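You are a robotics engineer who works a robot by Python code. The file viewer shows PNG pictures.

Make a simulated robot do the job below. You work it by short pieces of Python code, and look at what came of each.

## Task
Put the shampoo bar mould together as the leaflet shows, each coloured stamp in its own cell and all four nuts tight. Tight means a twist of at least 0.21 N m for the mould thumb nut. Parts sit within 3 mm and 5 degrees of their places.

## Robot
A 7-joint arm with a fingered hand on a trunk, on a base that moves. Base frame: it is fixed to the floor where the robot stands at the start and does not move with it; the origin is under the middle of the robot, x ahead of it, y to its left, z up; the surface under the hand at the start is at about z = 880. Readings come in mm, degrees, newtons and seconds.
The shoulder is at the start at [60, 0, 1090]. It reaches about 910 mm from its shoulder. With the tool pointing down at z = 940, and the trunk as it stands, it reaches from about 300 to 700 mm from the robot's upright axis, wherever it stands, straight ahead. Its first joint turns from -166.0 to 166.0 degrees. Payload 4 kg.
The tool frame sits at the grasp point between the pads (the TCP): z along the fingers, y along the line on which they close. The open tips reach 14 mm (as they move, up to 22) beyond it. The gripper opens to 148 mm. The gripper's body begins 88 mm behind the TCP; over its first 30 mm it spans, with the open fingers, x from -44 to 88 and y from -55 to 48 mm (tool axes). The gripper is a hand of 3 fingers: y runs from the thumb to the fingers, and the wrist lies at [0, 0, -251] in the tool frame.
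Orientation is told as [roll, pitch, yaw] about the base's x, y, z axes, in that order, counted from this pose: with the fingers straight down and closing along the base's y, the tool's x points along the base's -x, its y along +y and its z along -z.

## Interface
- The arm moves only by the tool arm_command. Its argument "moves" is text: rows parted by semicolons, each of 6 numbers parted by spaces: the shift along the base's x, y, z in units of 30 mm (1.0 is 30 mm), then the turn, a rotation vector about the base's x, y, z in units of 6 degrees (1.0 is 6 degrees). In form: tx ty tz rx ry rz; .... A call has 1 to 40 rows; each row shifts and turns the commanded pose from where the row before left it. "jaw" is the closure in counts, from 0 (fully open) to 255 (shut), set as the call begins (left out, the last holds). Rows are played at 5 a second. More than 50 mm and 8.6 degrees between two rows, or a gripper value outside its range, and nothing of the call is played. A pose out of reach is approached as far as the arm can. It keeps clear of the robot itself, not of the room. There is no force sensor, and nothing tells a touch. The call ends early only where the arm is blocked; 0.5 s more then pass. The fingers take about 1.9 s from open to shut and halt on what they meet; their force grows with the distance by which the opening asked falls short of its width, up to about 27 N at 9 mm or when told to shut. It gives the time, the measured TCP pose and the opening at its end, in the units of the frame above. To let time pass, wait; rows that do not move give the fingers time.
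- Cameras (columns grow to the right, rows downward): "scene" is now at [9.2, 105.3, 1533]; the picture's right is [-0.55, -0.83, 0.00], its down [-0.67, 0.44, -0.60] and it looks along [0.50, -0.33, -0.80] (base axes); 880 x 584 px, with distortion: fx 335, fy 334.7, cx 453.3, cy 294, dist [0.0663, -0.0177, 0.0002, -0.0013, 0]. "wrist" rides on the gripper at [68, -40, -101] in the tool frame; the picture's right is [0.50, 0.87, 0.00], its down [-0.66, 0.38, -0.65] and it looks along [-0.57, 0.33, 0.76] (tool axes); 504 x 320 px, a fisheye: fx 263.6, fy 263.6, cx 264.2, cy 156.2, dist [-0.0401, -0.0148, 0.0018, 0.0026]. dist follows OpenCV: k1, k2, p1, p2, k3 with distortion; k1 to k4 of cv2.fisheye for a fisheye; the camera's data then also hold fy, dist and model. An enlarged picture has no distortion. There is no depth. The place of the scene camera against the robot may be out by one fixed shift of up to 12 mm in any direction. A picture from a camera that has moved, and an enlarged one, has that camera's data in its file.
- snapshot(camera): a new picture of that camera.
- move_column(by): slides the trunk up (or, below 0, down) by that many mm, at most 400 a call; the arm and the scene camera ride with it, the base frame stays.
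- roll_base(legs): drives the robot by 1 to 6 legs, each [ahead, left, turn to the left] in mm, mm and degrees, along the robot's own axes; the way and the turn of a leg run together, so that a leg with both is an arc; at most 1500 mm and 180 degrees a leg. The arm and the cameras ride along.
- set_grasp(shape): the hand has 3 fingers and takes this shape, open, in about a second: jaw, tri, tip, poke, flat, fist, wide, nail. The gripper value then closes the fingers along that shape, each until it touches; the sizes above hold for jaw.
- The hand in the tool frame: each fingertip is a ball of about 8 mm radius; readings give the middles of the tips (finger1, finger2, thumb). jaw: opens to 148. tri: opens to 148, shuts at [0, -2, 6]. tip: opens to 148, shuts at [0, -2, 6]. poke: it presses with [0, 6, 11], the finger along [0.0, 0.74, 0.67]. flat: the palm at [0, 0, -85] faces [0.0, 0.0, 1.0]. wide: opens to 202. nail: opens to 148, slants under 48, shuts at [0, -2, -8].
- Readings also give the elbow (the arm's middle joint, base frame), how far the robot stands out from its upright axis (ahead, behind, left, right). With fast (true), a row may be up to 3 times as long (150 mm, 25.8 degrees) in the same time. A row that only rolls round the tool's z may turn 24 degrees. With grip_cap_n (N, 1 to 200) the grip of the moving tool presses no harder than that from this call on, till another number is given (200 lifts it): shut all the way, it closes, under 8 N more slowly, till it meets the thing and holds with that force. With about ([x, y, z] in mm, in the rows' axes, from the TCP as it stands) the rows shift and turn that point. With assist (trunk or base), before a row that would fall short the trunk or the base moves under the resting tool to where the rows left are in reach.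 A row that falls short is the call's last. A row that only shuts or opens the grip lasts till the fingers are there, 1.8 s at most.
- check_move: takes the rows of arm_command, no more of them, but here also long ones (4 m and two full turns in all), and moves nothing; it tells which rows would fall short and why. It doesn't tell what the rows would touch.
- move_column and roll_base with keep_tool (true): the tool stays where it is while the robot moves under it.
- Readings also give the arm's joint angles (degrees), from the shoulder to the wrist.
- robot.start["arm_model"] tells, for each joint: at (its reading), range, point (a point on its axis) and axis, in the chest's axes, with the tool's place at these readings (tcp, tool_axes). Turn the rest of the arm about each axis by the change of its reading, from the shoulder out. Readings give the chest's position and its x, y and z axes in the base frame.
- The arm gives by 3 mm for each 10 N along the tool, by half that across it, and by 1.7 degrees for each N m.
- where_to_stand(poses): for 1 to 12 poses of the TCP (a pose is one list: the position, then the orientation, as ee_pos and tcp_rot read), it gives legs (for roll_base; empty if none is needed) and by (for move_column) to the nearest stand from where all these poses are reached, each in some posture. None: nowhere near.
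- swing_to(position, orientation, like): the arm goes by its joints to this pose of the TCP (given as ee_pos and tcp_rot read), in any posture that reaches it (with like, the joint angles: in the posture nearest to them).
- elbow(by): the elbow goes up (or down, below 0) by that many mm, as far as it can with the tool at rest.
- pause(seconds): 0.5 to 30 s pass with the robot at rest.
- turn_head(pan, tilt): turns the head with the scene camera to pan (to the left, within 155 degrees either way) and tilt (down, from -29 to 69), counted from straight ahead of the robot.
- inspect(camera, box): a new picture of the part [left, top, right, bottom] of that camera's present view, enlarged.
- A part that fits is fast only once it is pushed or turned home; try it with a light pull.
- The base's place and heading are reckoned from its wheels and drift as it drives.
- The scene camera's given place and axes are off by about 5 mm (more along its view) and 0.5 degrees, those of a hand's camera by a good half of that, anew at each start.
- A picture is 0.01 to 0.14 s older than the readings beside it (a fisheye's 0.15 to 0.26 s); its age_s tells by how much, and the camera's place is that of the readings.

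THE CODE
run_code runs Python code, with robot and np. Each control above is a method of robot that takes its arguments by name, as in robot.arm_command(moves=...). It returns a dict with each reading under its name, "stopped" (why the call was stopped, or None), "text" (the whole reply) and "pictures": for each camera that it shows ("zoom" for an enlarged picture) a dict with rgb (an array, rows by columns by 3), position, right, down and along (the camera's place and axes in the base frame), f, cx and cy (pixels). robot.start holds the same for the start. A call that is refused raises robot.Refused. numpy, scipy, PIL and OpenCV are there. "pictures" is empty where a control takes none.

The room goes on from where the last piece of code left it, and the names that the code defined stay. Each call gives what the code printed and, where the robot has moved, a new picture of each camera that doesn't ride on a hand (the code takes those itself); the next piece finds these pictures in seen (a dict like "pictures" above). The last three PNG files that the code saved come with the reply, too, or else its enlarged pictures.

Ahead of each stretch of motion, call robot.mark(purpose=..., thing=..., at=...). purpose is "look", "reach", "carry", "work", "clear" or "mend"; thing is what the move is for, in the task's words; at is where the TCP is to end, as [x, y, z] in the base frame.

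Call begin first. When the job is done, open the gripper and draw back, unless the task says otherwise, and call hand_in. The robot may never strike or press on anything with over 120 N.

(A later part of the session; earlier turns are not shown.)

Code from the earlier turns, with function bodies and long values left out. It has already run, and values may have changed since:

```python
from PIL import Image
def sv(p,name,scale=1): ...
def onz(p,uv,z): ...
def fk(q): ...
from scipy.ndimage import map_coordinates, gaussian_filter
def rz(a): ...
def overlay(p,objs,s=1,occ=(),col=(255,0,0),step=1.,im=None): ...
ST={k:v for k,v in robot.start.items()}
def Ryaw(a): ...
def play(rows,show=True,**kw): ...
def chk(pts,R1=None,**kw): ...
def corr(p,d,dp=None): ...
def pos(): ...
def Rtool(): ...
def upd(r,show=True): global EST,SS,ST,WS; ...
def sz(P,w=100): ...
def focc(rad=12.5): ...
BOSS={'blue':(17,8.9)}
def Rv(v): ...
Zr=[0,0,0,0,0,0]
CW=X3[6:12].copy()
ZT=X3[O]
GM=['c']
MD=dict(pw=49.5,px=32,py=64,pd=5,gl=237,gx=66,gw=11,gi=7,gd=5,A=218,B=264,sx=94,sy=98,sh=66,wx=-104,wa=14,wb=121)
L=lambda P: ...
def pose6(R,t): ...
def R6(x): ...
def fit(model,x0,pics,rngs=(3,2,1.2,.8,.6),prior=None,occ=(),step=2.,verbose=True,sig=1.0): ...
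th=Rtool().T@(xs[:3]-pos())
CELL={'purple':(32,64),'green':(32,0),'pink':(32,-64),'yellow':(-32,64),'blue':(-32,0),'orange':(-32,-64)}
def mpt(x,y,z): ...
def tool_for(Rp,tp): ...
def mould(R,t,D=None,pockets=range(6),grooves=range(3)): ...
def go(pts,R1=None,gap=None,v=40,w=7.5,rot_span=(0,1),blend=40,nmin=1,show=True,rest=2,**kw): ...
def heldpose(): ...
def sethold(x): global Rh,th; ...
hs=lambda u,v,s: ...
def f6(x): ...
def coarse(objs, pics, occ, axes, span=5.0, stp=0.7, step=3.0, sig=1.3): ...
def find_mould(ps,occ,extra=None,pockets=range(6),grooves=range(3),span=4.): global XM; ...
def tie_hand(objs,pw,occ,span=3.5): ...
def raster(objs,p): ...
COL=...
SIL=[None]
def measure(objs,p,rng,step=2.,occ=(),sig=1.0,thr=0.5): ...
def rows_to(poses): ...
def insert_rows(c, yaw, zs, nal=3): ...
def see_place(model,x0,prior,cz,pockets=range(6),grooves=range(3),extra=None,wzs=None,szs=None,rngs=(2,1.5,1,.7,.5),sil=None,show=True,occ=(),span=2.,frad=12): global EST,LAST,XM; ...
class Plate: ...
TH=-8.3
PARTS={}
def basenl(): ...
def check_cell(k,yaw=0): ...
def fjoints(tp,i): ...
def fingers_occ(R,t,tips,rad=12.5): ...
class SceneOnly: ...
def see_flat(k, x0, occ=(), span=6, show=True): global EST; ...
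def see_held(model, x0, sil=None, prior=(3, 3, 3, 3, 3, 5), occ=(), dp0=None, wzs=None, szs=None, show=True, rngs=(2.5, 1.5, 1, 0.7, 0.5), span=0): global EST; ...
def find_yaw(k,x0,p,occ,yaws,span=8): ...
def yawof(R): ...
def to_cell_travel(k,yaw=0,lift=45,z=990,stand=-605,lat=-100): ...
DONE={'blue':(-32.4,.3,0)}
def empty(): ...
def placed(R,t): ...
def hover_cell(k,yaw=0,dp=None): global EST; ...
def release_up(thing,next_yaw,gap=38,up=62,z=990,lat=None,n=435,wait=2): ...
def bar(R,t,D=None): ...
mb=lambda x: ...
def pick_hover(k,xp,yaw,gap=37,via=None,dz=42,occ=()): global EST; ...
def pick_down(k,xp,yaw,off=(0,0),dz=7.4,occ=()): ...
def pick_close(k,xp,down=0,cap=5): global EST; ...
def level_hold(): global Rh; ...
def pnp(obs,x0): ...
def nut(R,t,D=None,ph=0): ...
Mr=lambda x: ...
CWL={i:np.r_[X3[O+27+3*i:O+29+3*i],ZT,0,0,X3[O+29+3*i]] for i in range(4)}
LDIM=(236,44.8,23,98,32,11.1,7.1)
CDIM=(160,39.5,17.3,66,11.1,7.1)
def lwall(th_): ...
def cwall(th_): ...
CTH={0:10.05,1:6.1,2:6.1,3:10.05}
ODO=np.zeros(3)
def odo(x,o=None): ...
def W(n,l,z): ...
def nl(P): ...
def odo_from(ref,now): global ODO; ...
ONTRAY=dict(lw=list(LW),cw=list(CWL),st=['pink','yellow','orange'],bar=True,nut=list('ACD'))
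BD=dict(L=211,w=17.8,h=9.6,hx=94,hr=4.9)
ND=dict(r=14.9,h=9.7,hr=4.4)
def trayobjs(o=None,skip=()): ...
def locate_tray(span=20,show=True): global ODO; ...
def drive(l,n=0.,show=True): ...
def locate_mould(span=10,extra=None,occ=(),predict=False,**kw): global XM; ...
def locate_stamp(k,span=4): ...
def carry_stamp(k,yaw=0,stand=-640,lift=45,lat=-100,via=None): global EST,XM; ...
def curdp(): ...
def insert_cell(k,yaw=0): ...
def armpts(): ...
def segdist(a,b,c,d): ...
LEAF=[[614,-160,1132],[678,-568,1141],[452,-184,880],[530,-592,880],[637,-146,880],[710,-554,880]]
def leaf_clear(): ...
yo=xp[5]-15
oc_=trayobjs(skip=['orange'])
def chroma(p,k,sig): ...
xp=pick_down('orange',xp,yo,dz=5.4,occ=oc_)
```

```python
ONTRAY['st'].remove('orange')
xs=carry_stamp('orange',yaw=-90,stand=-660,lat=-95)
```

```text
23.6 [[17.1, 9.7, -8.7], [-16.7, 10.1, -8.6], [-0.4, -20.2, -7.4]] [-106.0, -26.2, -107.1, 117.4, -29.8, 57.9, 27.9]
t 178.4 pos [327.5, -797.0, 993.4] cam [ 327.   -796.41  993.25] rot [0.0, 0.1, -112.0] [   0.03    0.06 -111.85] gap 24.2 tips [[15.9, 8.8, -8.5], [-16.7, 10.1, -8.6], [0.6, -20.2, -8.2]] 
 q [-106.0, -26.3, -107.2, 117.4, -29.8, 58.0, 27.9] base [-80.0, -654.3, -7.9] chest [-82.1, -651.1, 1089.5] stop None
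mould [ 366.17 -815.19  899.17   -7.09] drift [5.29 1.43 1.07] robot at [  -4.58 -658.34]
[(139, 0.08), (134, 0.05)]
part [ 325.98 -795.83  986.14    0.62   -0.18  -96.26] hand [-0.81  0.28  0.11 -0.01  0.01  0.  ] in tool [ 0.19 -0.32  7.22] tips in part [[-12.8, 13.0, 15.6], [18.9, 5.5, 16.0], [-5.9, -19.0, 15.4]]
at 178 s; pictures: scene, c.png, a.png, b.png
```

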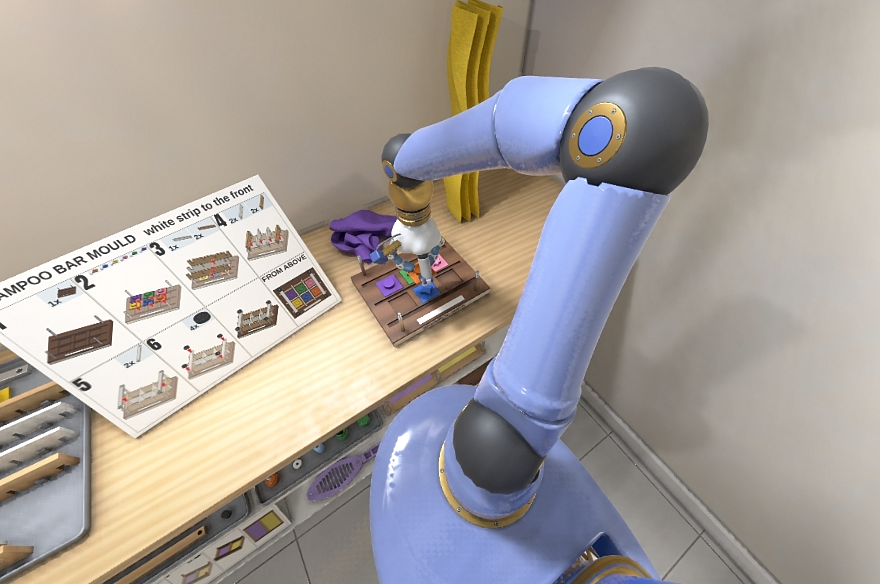

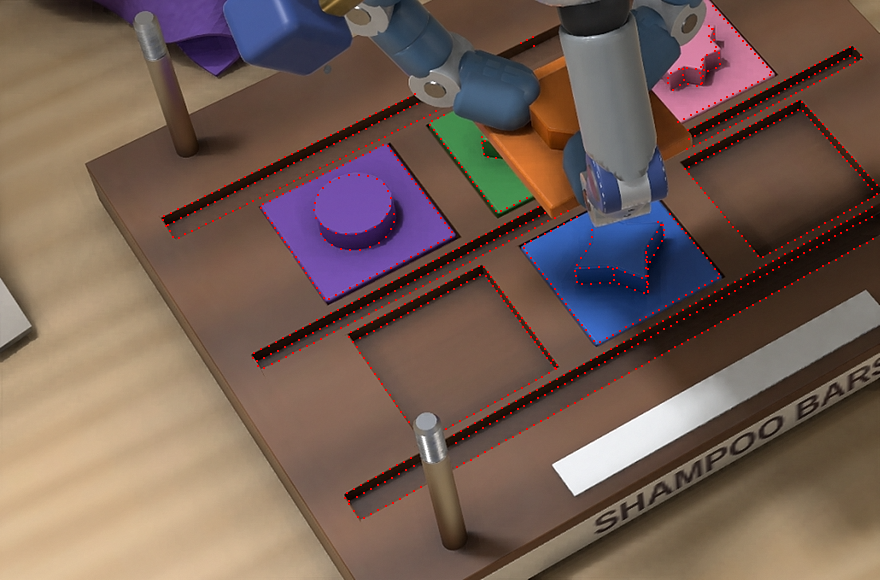

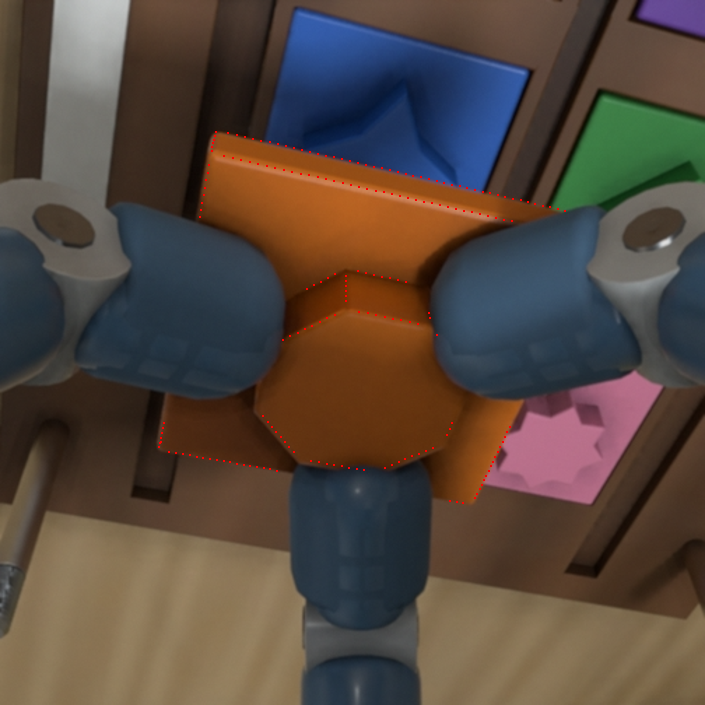

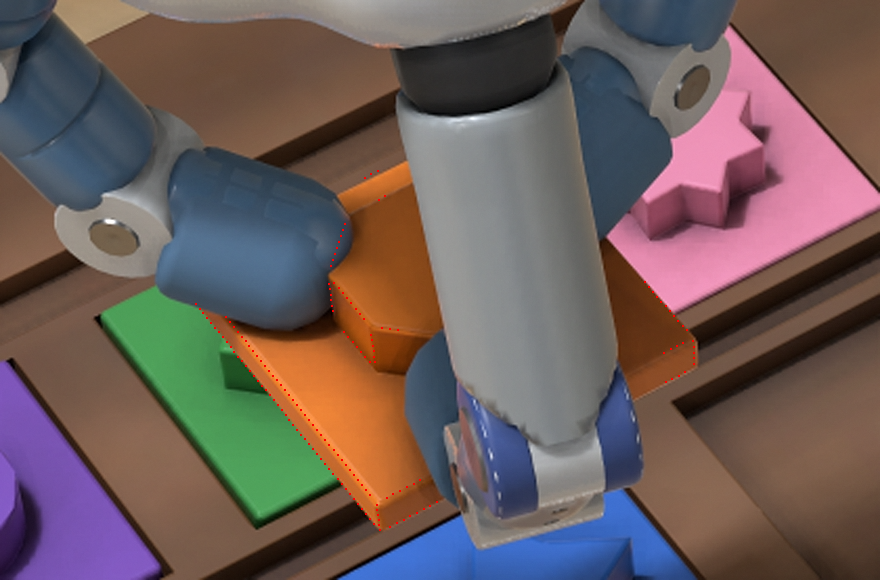

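```python
level_hold();xs,rel=hover_cell('orange',yaw=-90,dp=curdp())
if abs(rel[:2]-CELL['orange']).max()<1.6 and abs(rel[3:5]).max()<2.5 and abs(th[2]-7.5)<1.6:
    Image.open('a.png').save('c.png');xs,rel=insert_cell('orange',-90)
```

```text
t 181.0 pos [328.3, -876.3, 913.5] cam [ 327.09 -875.32  911.36] rot [0.3, -0.3, -112.8] [   0.19   -0.27 -112.75] gap 23.8 tips [[15.9, 8.8, -8.5], [-16.7, 9.1, -7.7], [-0.4, -19.6, -7.9]] 
 q [-109.6, -38.9, -120.4, 114.7, -43.7, 52.1, 27.8] base [-79.9, -654.1, -7.9] chest [-82.0, -651.3, 1089.5] stop None
[(146, 0.05), (128, 0.05)]
fit [ 326.03 -874.55  905.52    0.41   -1.9   -96.99] sd [0.06 0.09 0.14 0.2  0.24 0.11]
mould [ 366.19 -815.15  899.13   -7.1 ] hand [-0.57 -0.23  0.89  0.13  0.27  0.08] 
in mould frame [-32.52 -63.91   6.39   0.65  -1.83 -89.89]
in tool [ 0.75 -0.83  6.72] error [-0.52  0.09]
t 182.9 pos [327.9, -875.6, 902.2] cam [ 327.21 -874.6   902.86] rot [-1.3, -1.3, -112.8] [  -1.4    -1.24 -112.7 ] gap 23.8 tips [[15.9, 8.8, -8.5], [-16.7, 9.1, -7.7], [0.6, -20.6, -7.8]] 
 q [-112.3, -40.4, -122.4, 113.7, -45.1, 53.2, 29.3] base [-79.9, -654.1, -7.9] chest [-82.3, -651.2, 1089.5] stop None
[(114, 0.08), (75, 0.09)]
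fit [ 326.76 -874.01  894.91   -0.38   -0.51  -96.5 ] sd [0.06 0.17 0.21 0.27 0.32 0.18]
mould [ 366.21 -815.23  899.04   -7.09] hand [ 0.26 -0.15 -1.34  0.08  0.21  0.05] 
in mould frame [-31.9  -63.19  -4.13  -0.32  -0.55 -89.41]
error [0.1  0.81]
at 183 s; pictures: scene, c.png, a.png, b.png
```

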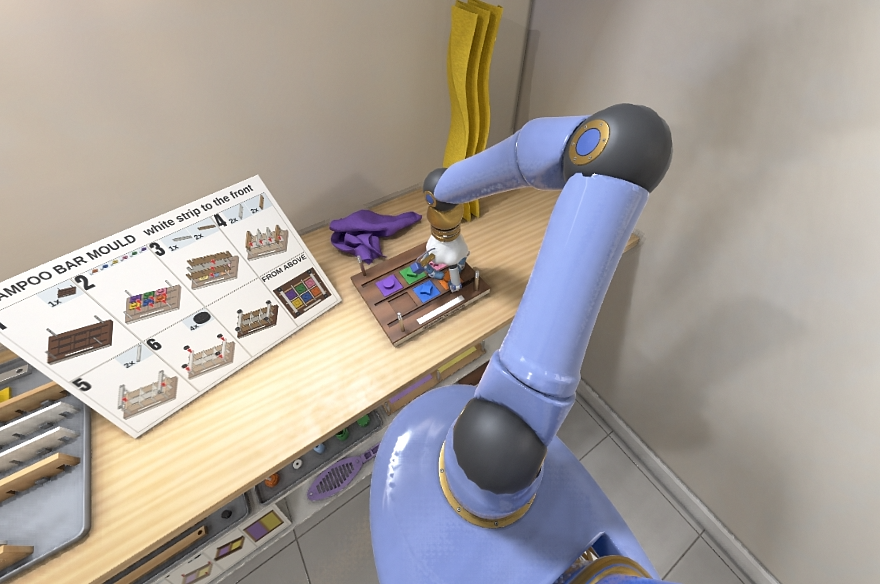

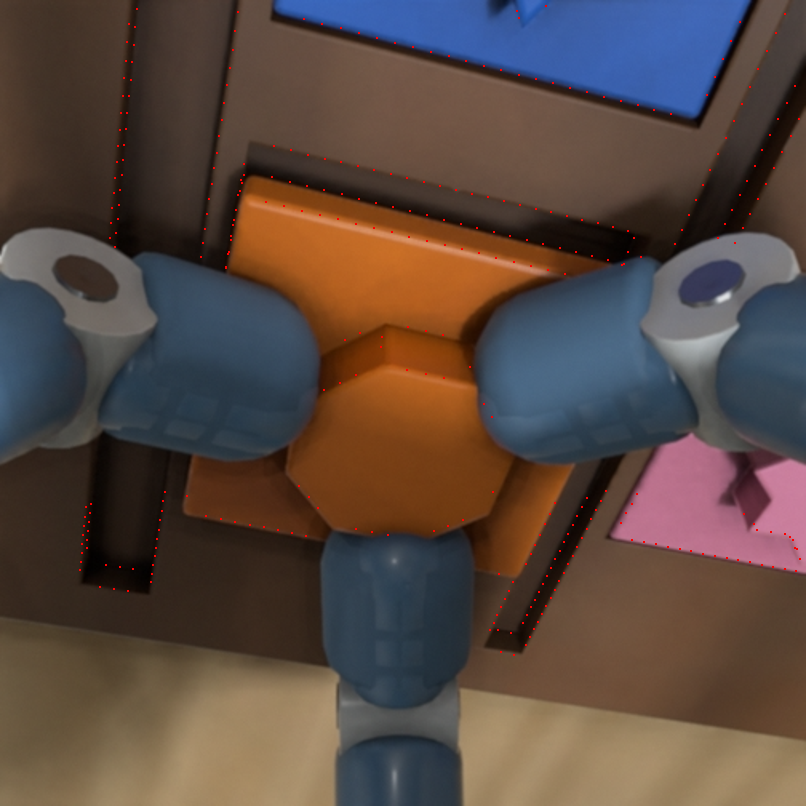

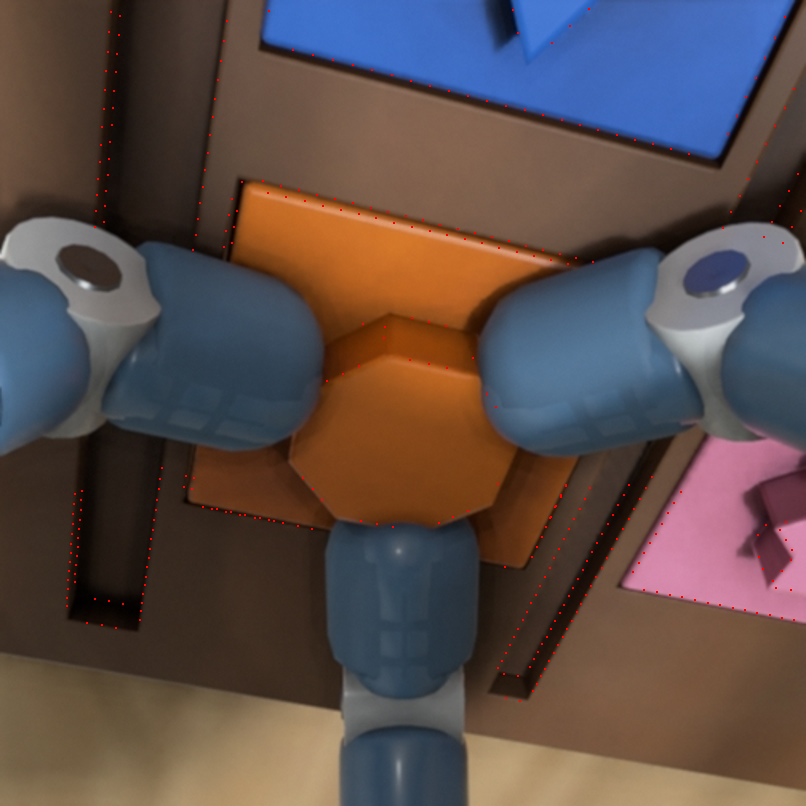

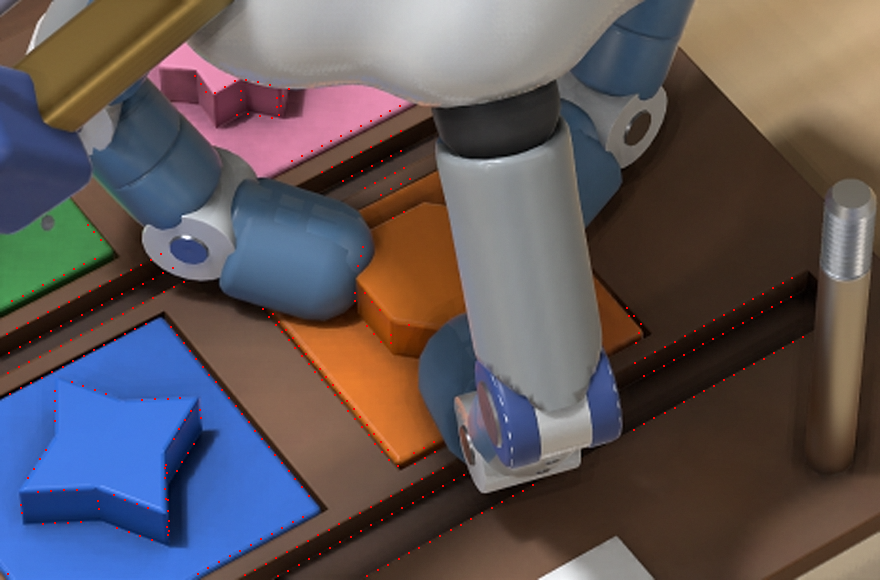

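```python
release_up('orange stamp',TH+ODO[2]-27,up=75,lat=-110)
locate_mould(span=1.5,pockets=[3],extra=placed)
x=check_cell('orange');DONE['orange']=(x[0],x[1],x[3]);Image.open('a.png').save('b.png')
robot.mark(purpose='reach',thing='yellow stamp',at=list(map(float,odo(PARTS['yellow'])[:3]+[0,0,6])))
drive(70,n=0)
locate_tray(show=False);xp=locate_stamp('yellow')
pf=sz(W(700,60,890),135);sv(pf,'c.png')
```

```text
t 189.2 pos [341.1, -816.4, 991.5] cam [ 340.88 -816.57  990.17] rot [0.0, -0.2, -34.2] [ -0.01  -0.15 -34.23] gap 37.7 tips [[23.1, 13.5, -7.7], [-23.0, 12.7, -7.9], [-0.6, -27.2, -7.7]] 
 q [-103.2, -44.4, -95.2, 113.3, -48.0, 70.0, -36.9] base [-79.9, -654.1, -7.9] chest [-82.1, -651.2, 1089.4] stop None
mould [ 366.25 -815.41  899.01   -7.1 ] drift [5.55 1.3  1.06] robot at [  -4.7  -658.34]
[(300, 0.08)]
fit [-31.73 -63.59  -4.94  -0.23] sd [0.21 0.14 0.29 0.18]
t 193.9 pos [434.3, -100.9, 991.3] cam [ 431.85 -100.14  990.69] rot [-0.1, -0.2, -34.7] [ -0.04  -0.18 -34.65] gap 37.7 tips [[23.1, 13.5, -7.7], [-23.0, 12.7, -7.9], [-0.6, -27.2, -7.7]] 
 q [-103.2, -44.4, -95.2, 113.4, -48.0, 69.9, -36.9] base [11.6, 66.5, -8.1] chest [11.2, 68.3, 1091.4] stop None
drift [-2.81  5.84  1.14] robot at [ 6.11 63.72] heading -0.9358315440417013
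[(208, 0.08)]
fit [652.23 -57.26 882.36   0.     0.    -4.17] sd [0.05 0.05 0.01 0.   0.   0.19]
shift [0.21 0.14 0.   0.   0.   0.19]
at 194 s; pictures: scene, b.png, a.png, c.png
```

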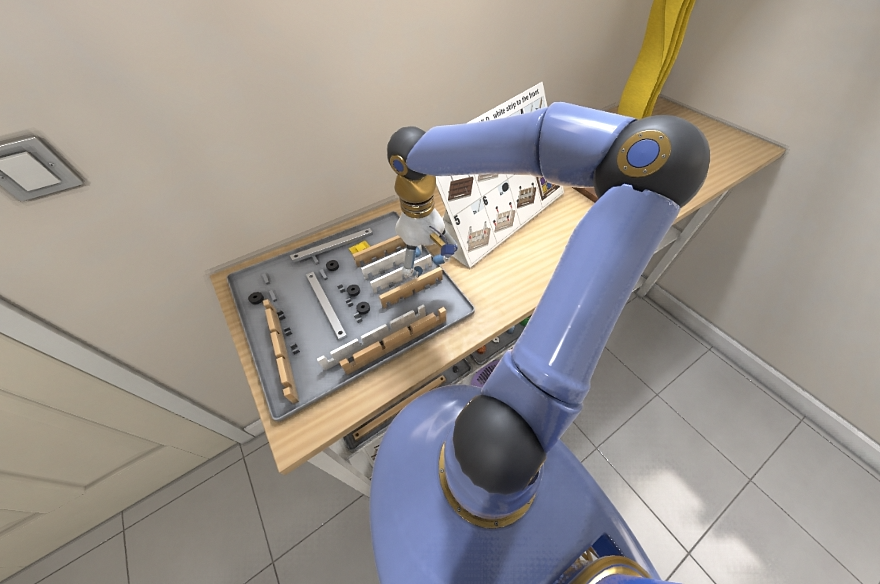

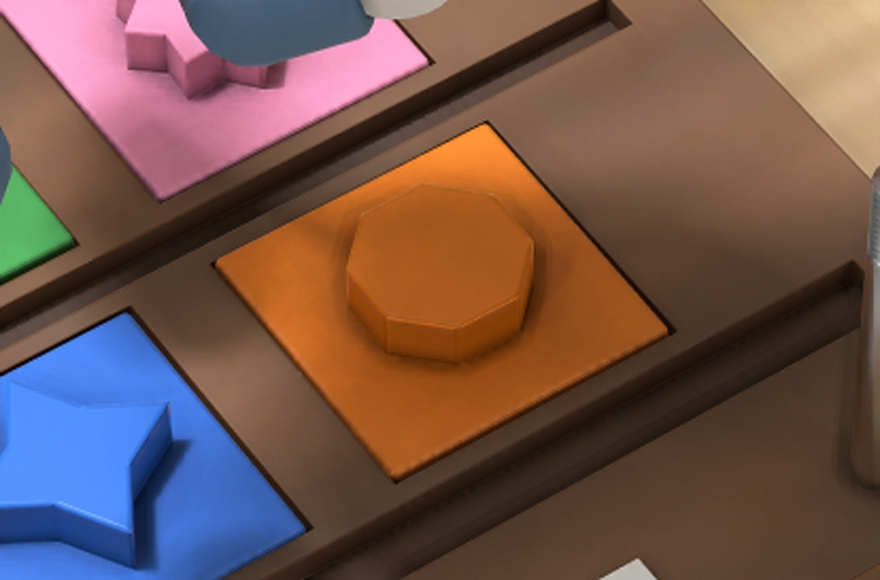

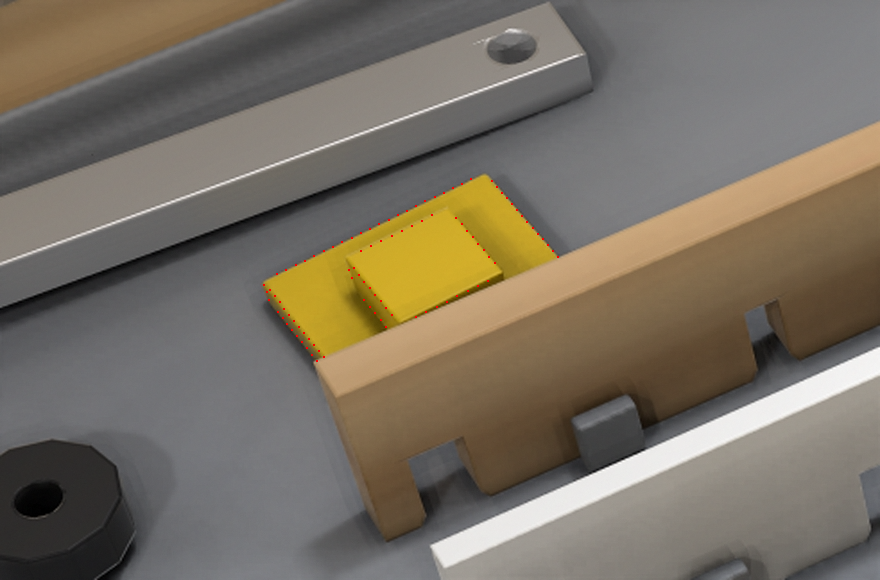

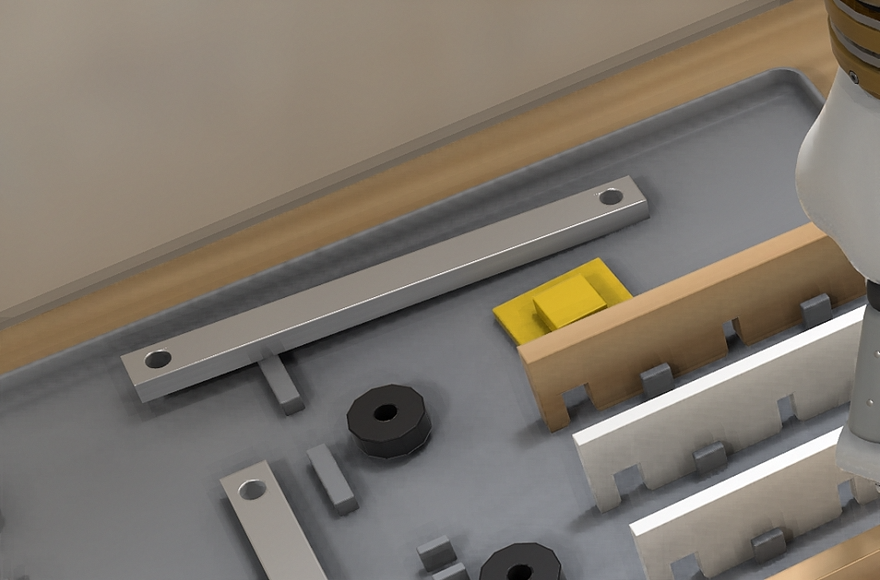

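```python
import inspect as _I
r=robot.snapshot(camera='scene');sv(r['pictures']['scene'],'a.png',1.6)
p1=sz(W(560,-30,890),260);sv(p1,'b.png');p2=sz(xp[:3],100);sv(p2,'c.png')
```

```text
at 194 s; pictures: a.png, b.png, c.png
```

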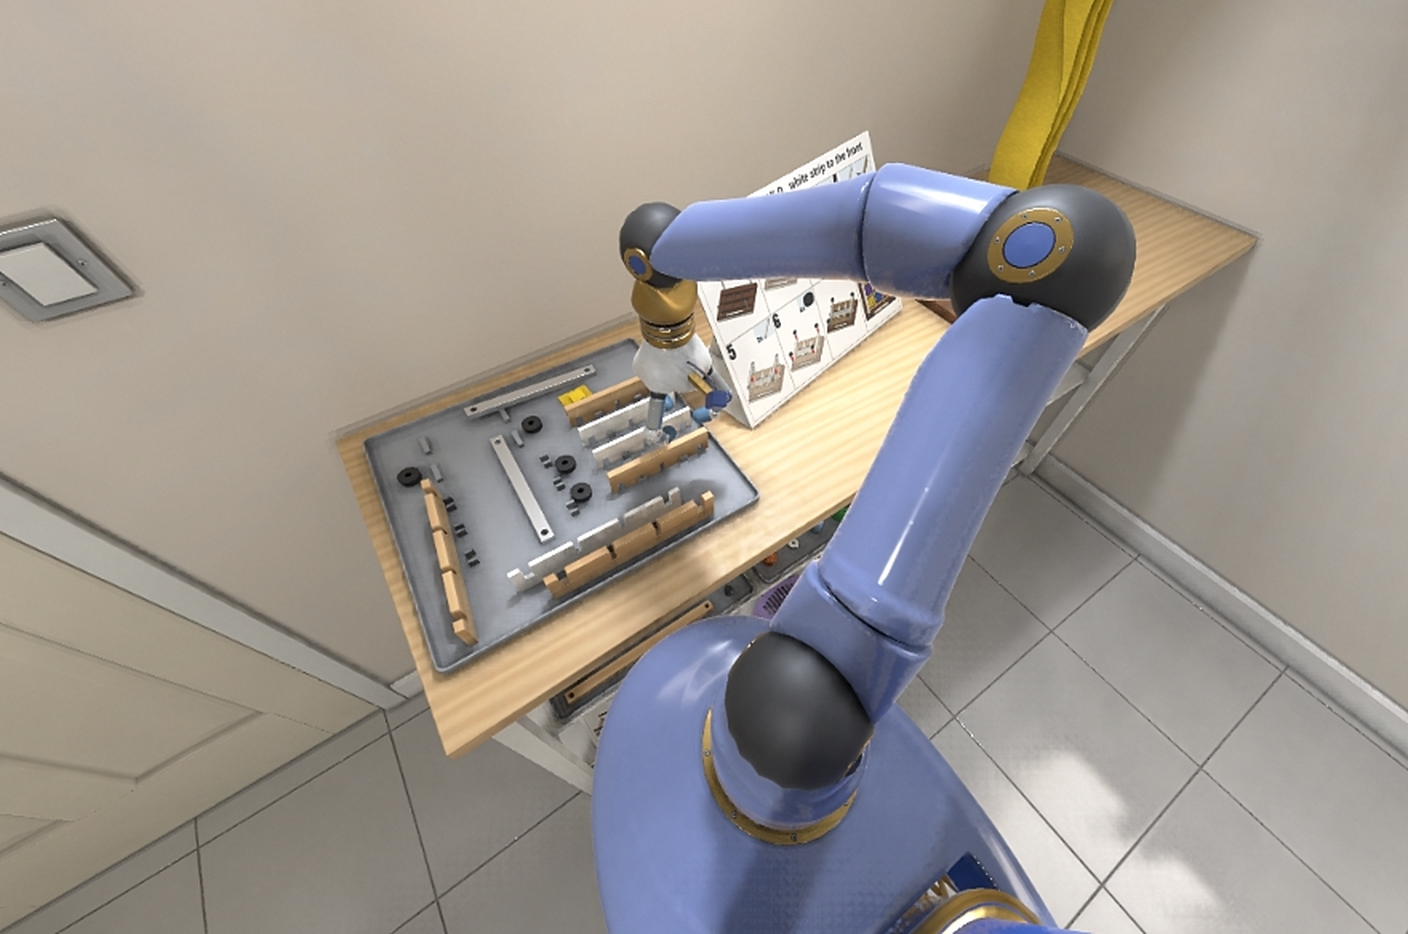

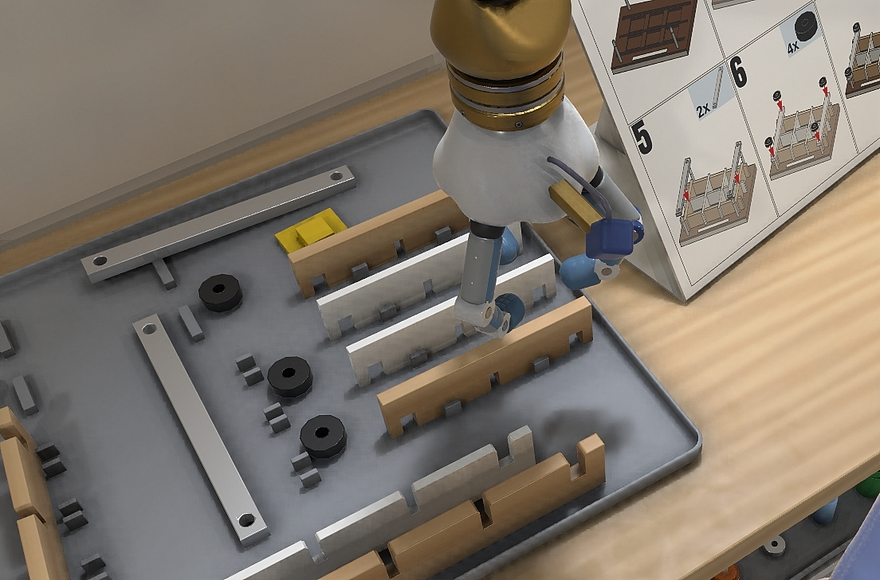

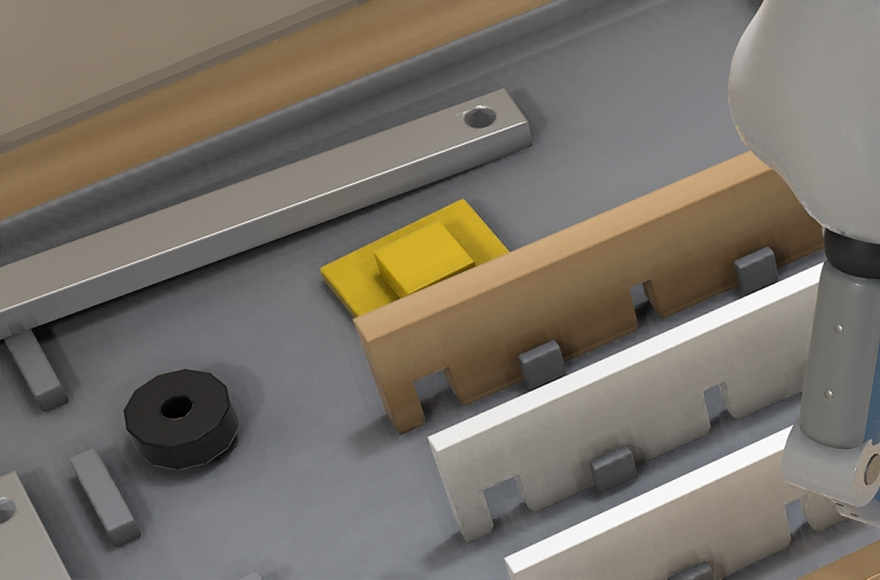

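```python
print(BOSS['yellow'],BD,ND,MD,LDIM,CDIM)
pf=sz(W(705,60,890),150);sv(pf,'a.png')
pw_=corr(WS,CW);sv(WS,'b.png',1.7)
```

```text
(np.float64(15.504381230017719), np.float64(0.0)) {'L': 211, 'w': 17.8, 'h': 9.6, 'hx': 94, 'hr': 4.9} {'r': 14.9, 'h': 9.7, 'hr': 4.4} {'pw': 50.2, 'px': 32, 'py': 64, 'pd': 5, 'gl': 237.4, 'gx': 66, 'gw': 11.2, 'gi': 7.2, 'gd': 5, 'A': np.float64(215.217129985714), 'B': np.float64(261.63397951503856), 'sx': 94, 'sy': 98, 'sh': 66, 'wx': np.float64(-94.59678595230407), 'wa': np.float64(14.00391640540728), 'wb': np.float64(121.3771711766494)} (236, 44.8, 23, 98, 32, 11.1, 7.1) (160, 39.5, 17.3, 66, 11.1, 7.1)
at 194 s; pictures: a.png, b.png
```

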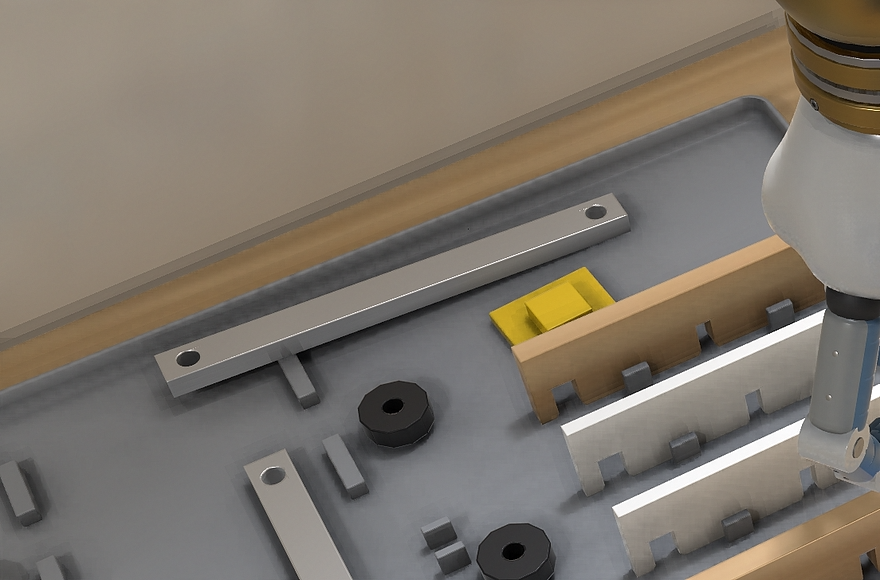

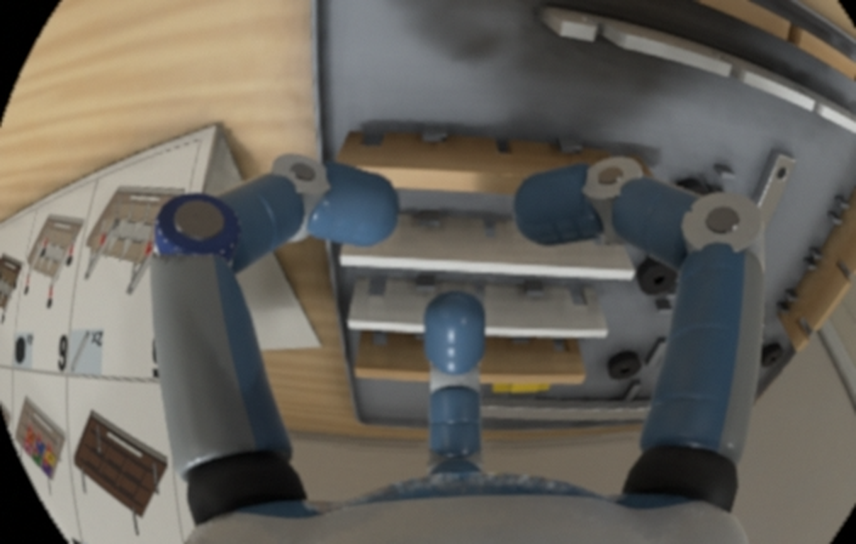

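```python
A=onz(pf,[(188,357)],ZT+17)[0];B=onz(pf,[(595,212)],ZT+10.5)[0];print(nl(A),nl(B),np.linalg.norm(A-B))
for za in (13,15,17,19,21):
    A_=onz(pf,[(188,357)],ZT+za)[0];print(za,np.linalg.norm(A_-B))
def barm(x): return bar(rz(x[3])@Rv([0,x[4],0]),x[:3])
yaw0=np.degrees(np.arctan2(*(A-B)[1::-1]));pit=-np.degrees(np.arcsin((A[2]-B[2])/188))
x0=np.r_[(A+B)/2-[0,0,9.6],yaw0,pit];GM[0]='h';SIL[0]=None
def bm2(x): # right end on the floor
    R=rz(x[2])@Rv([0,x[3],0]);z=ZT+105.5*np.sin(np.radians(-x[3]));return bar(R,[x[0],x[1],z])
xb=fit(bm2,[x0[0],x0[1],yaw0,pit],[pf],(2,1.5,1,.6),[5,5,3,2],focc(13),1.5)
overlay(pf,bm2(xb),1,step=3).save('a.png');print(nl([xb[0],xb[1],0]),xb[2]-TH-ODO[2],nl(xp[:3]))
o=bm2(xb)[0];S=o.segs();print(((S[:4,0]-xp[:3])@rz(xp[5])).round(1))
o=cwall(CTH[3])(odo(CWL[3]))[0];S=o.segs();Q=((S[:,0]-xp[:3])@rz(xp[5]));print(Q[Q[:,2]>39].round(1))
```

```text
[718.83 164.87 899.36] [707.6  -22.12 892.86] 187.4361237043701
13 187.63617817397272
15 187.51213505098295
17 187.4361237043701
19 187.40820257811666
21 187.42839316416152
[(485, 0.09)]
fit [711.17 -11.17  81.01  -3.25] sd [0.67 0.15 0.37 0.34]
[710.53  72.17   0.  ] 88.17666209770836 [657.8   19.08 882.36]
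[[ 55.4 -56.    9.6]
 [ 73.1 153.9  21.6]
 [ 55.4 155.4  21.6]
 [ 37.7 -54.5   9.6]]
[[ -33.9   34.5   39.5]
 [ -47.6 -125.    39.5]
 [ -43.9   35.3   39.5]
 [ -57.6 -124.1   39.5]
 [ -43.9   35.3   39.5]
 [ -57.6 -124.1   39.5]]
at 194 s; pictures: a.png
```

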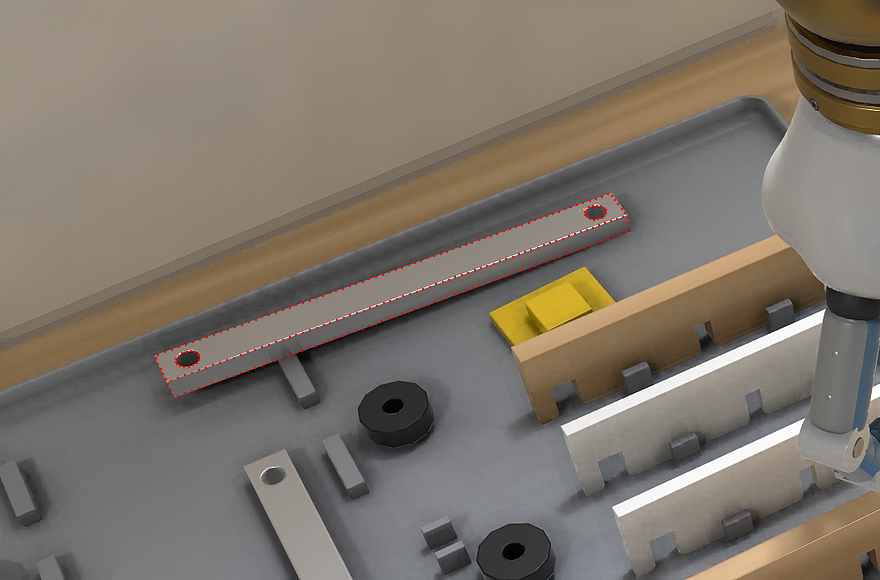

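```python
BAR2now=np.r_[xb[0],xb[1],ZT+105.5*np.sin(np.radians(-xb[3])),xb[2],xb[3]];ODO_B2=ODO.copy()
yaw=xp[5]-30
print(chk([[xp[0],xp[1],968],xp[:3]+[0,0,45]],Ryaw(yaw),v=32))
occY=trayobjs(skip=['yellow'])
xp=pick_hover('yellow',xp,yaw,gap=32,dz=45,occ=occY);leaf_clear()
```

```text
every row is in reach
fingertips at the last pose, as now bent (base frame): [[642.0, -34.0, 935.0], [680.0, -60.0, 935.0], [639.0, -80.0, 935.0]]
t 196.8 pos [655.0, -57.4, 927.1] cam [653.75 -57.2  926.91] rot [0.2, -0.1, -34.1] [  0.09  -0.13 -34.15] gap 31.3 tips [[19.8, 11.7, -7.8], [-21.0, 12.8, -8.6], [0.7, -23.8, -8.1]] 
 q [-148.8, -66.7, -114.8, 62.8, -57.7, 80.7, -40.3] base [11.6, 66.3, -8.1] chest [11.3, 68.4, 1091.4] stop None
[(170, 0.06)]
fit [652.19 -57.36 882.36  -0.     0.    -4.01] sd [0.08 0.05 0.01 0.   0.   0.27]
[(188, 0.09)]
hand [-0.13  0.65 -0.7  -0.02 -0.05  0.02] part - tool [ -1.43  -0.82 -43.85]
axis distance to leaflet: forearm 160 hand 170 camera 178
at 197 s; pictures: scene, a.png, b.png
```

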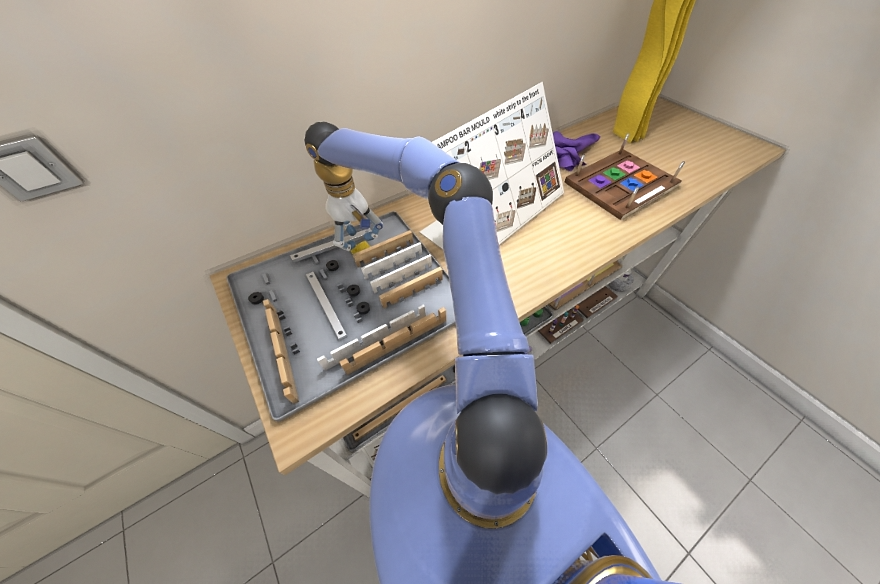

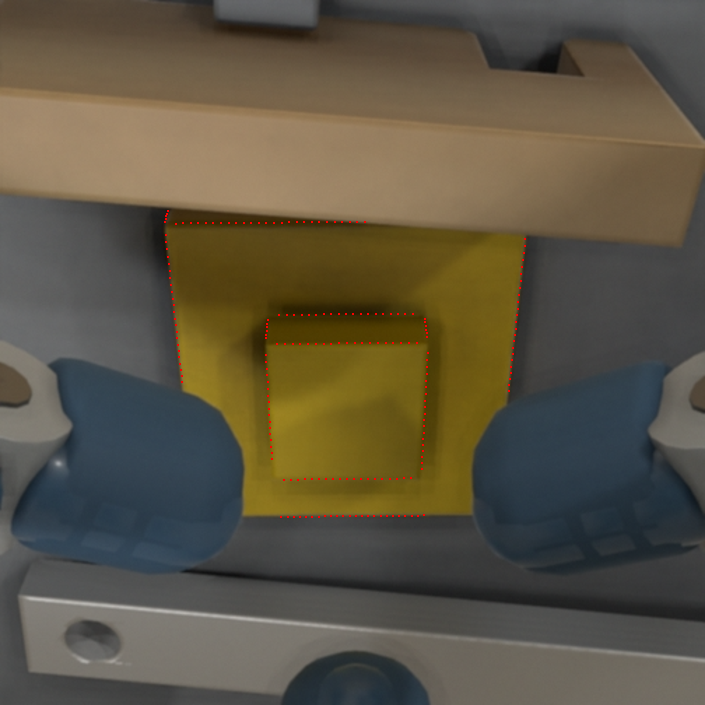

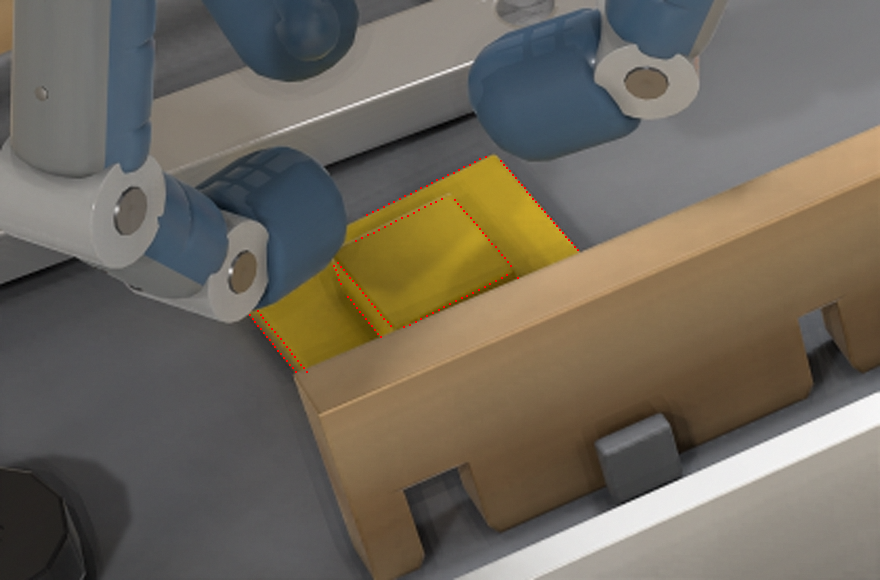

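```python
yaw=xp[5]-30
xp=pick_down('yellow',xp,yaw,off=(-0.8,0.2),dz=6.0,occ=occY)
print('tips in part',((pos()+np.array(ST['fingertips'])@Rtool().T-xp[:3])@R6(xp)).round(1).tolist())
sv(sz(xp[:3]+[0,0,15],90),'c.png')
```

```text
t 198.7 pos [651.0, -57.5, 890.2] cam [651.15 -56.61 890.69] rot [0.0, -0.1, -34.2] [  0.12  -0.17 -34.16] gap 31.6 tips [[19.8, 11.7, -7.8], [-21.0, 12.8, -8.6], [0.7, -23.8, -8.1]] 
 q [-148.0, -69.1, -116.0, 65.6, -59.5, 76.8, -38.9] base [11.6, 66.3, -8.1] chest [11.3, 68.4, 1091.4] stop None
[(86, 0.05)]
fit [652.29 -57.25 882.36  -0.     0.    -4.23] sd [0.09 0.11 0.01 0.   0.   0.35]
[(125, 0.04)]
hand [-1.01 -0.76 -0.7  -0.   -0.03  0.  ] part - tool [ 2.15  0.13 -7.63]
tips in part [[-13.5, 19.7, 15.4], [22.4, 0.3, 16.3], [-14.6, -20.6, 15.7]]
at 199 s; pictures: scene, a.png, b.png, c.png
```

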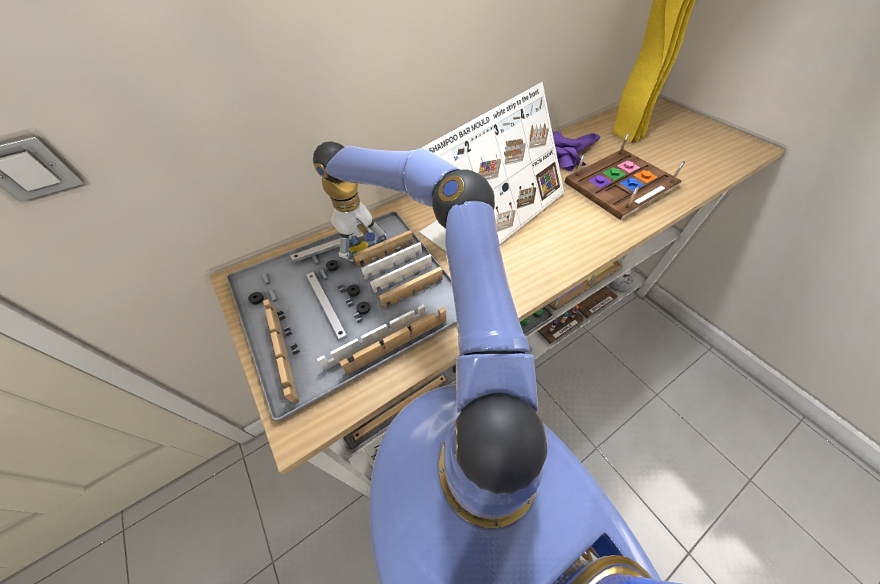

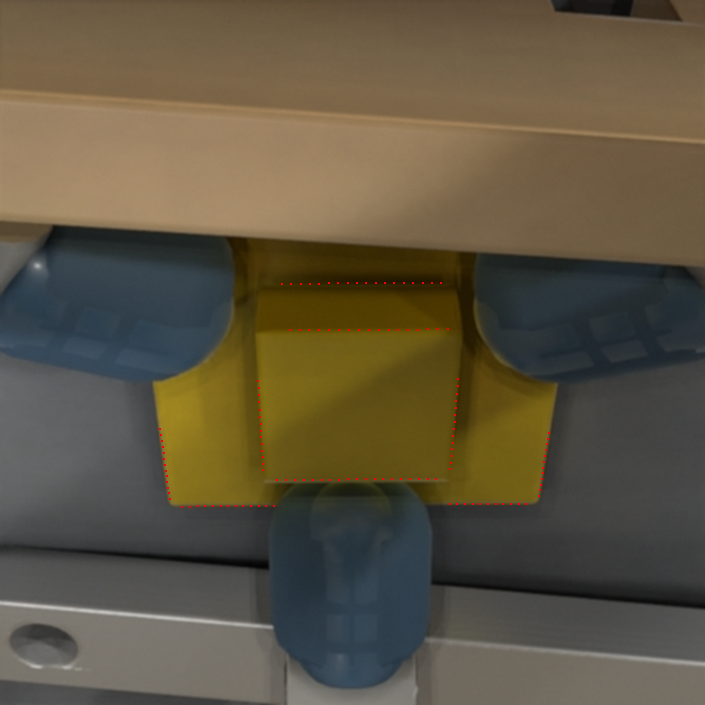

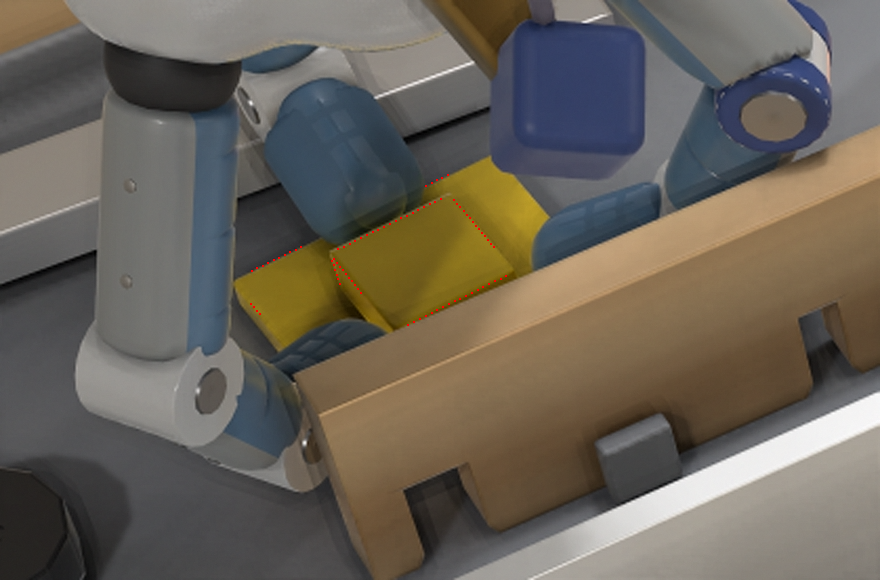

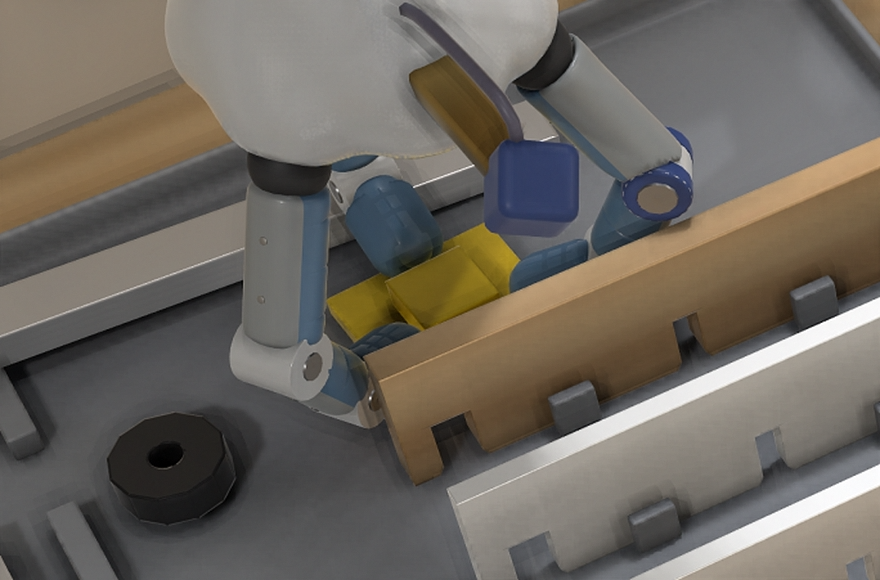

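```python
play([[0.5,0,-2.0,0,0,0],Zr])
xp=see_flat('yellow',xp,span=1.5,occ=occY)
print('tips in part',((pos()+np.array(ST['fingertips'])@Rtool().T-xp[:3])@R6(xp)).round(1).tolist())
```

```text
t 199.2 pos [651.9, -58.5, 890.2] cam [653.01 -57.45 889.54] rot [0.1, -0.2, -34.2] [  0.12  -0.22 -34.15] gap 31.6 tips [[19.8, 11.7, -7.8], [-20.3, 11.5, -7.8], [0.7, -23.8, -8.1]] 
 q [-148.1, -69.3, -116.1, 65.3, -59.6, 76.7, -39.0] base [11.6, 66.3, -8.1] chest [10.9, 68.5, 1091.5] stop None
[(84, 0.05)]
fit [652.38 -57.27 882.36  -0.     0.    -3.81] sd [0.11 0.11 0.01 0.   0.   0.45]
[(129, 0.07)]
hand [-2.03 -0.01 -0.27  0.01 -0.03  0.06] part - tool [ 1.4   0.19 -6.9 ]
tips in part [[-12.6, 19.8, 14.6], [21.9, -0.6, 14.8], [-14.0, -20.5, 14.9]]
at 199 s; pictures: scene, a.png, b.png
```

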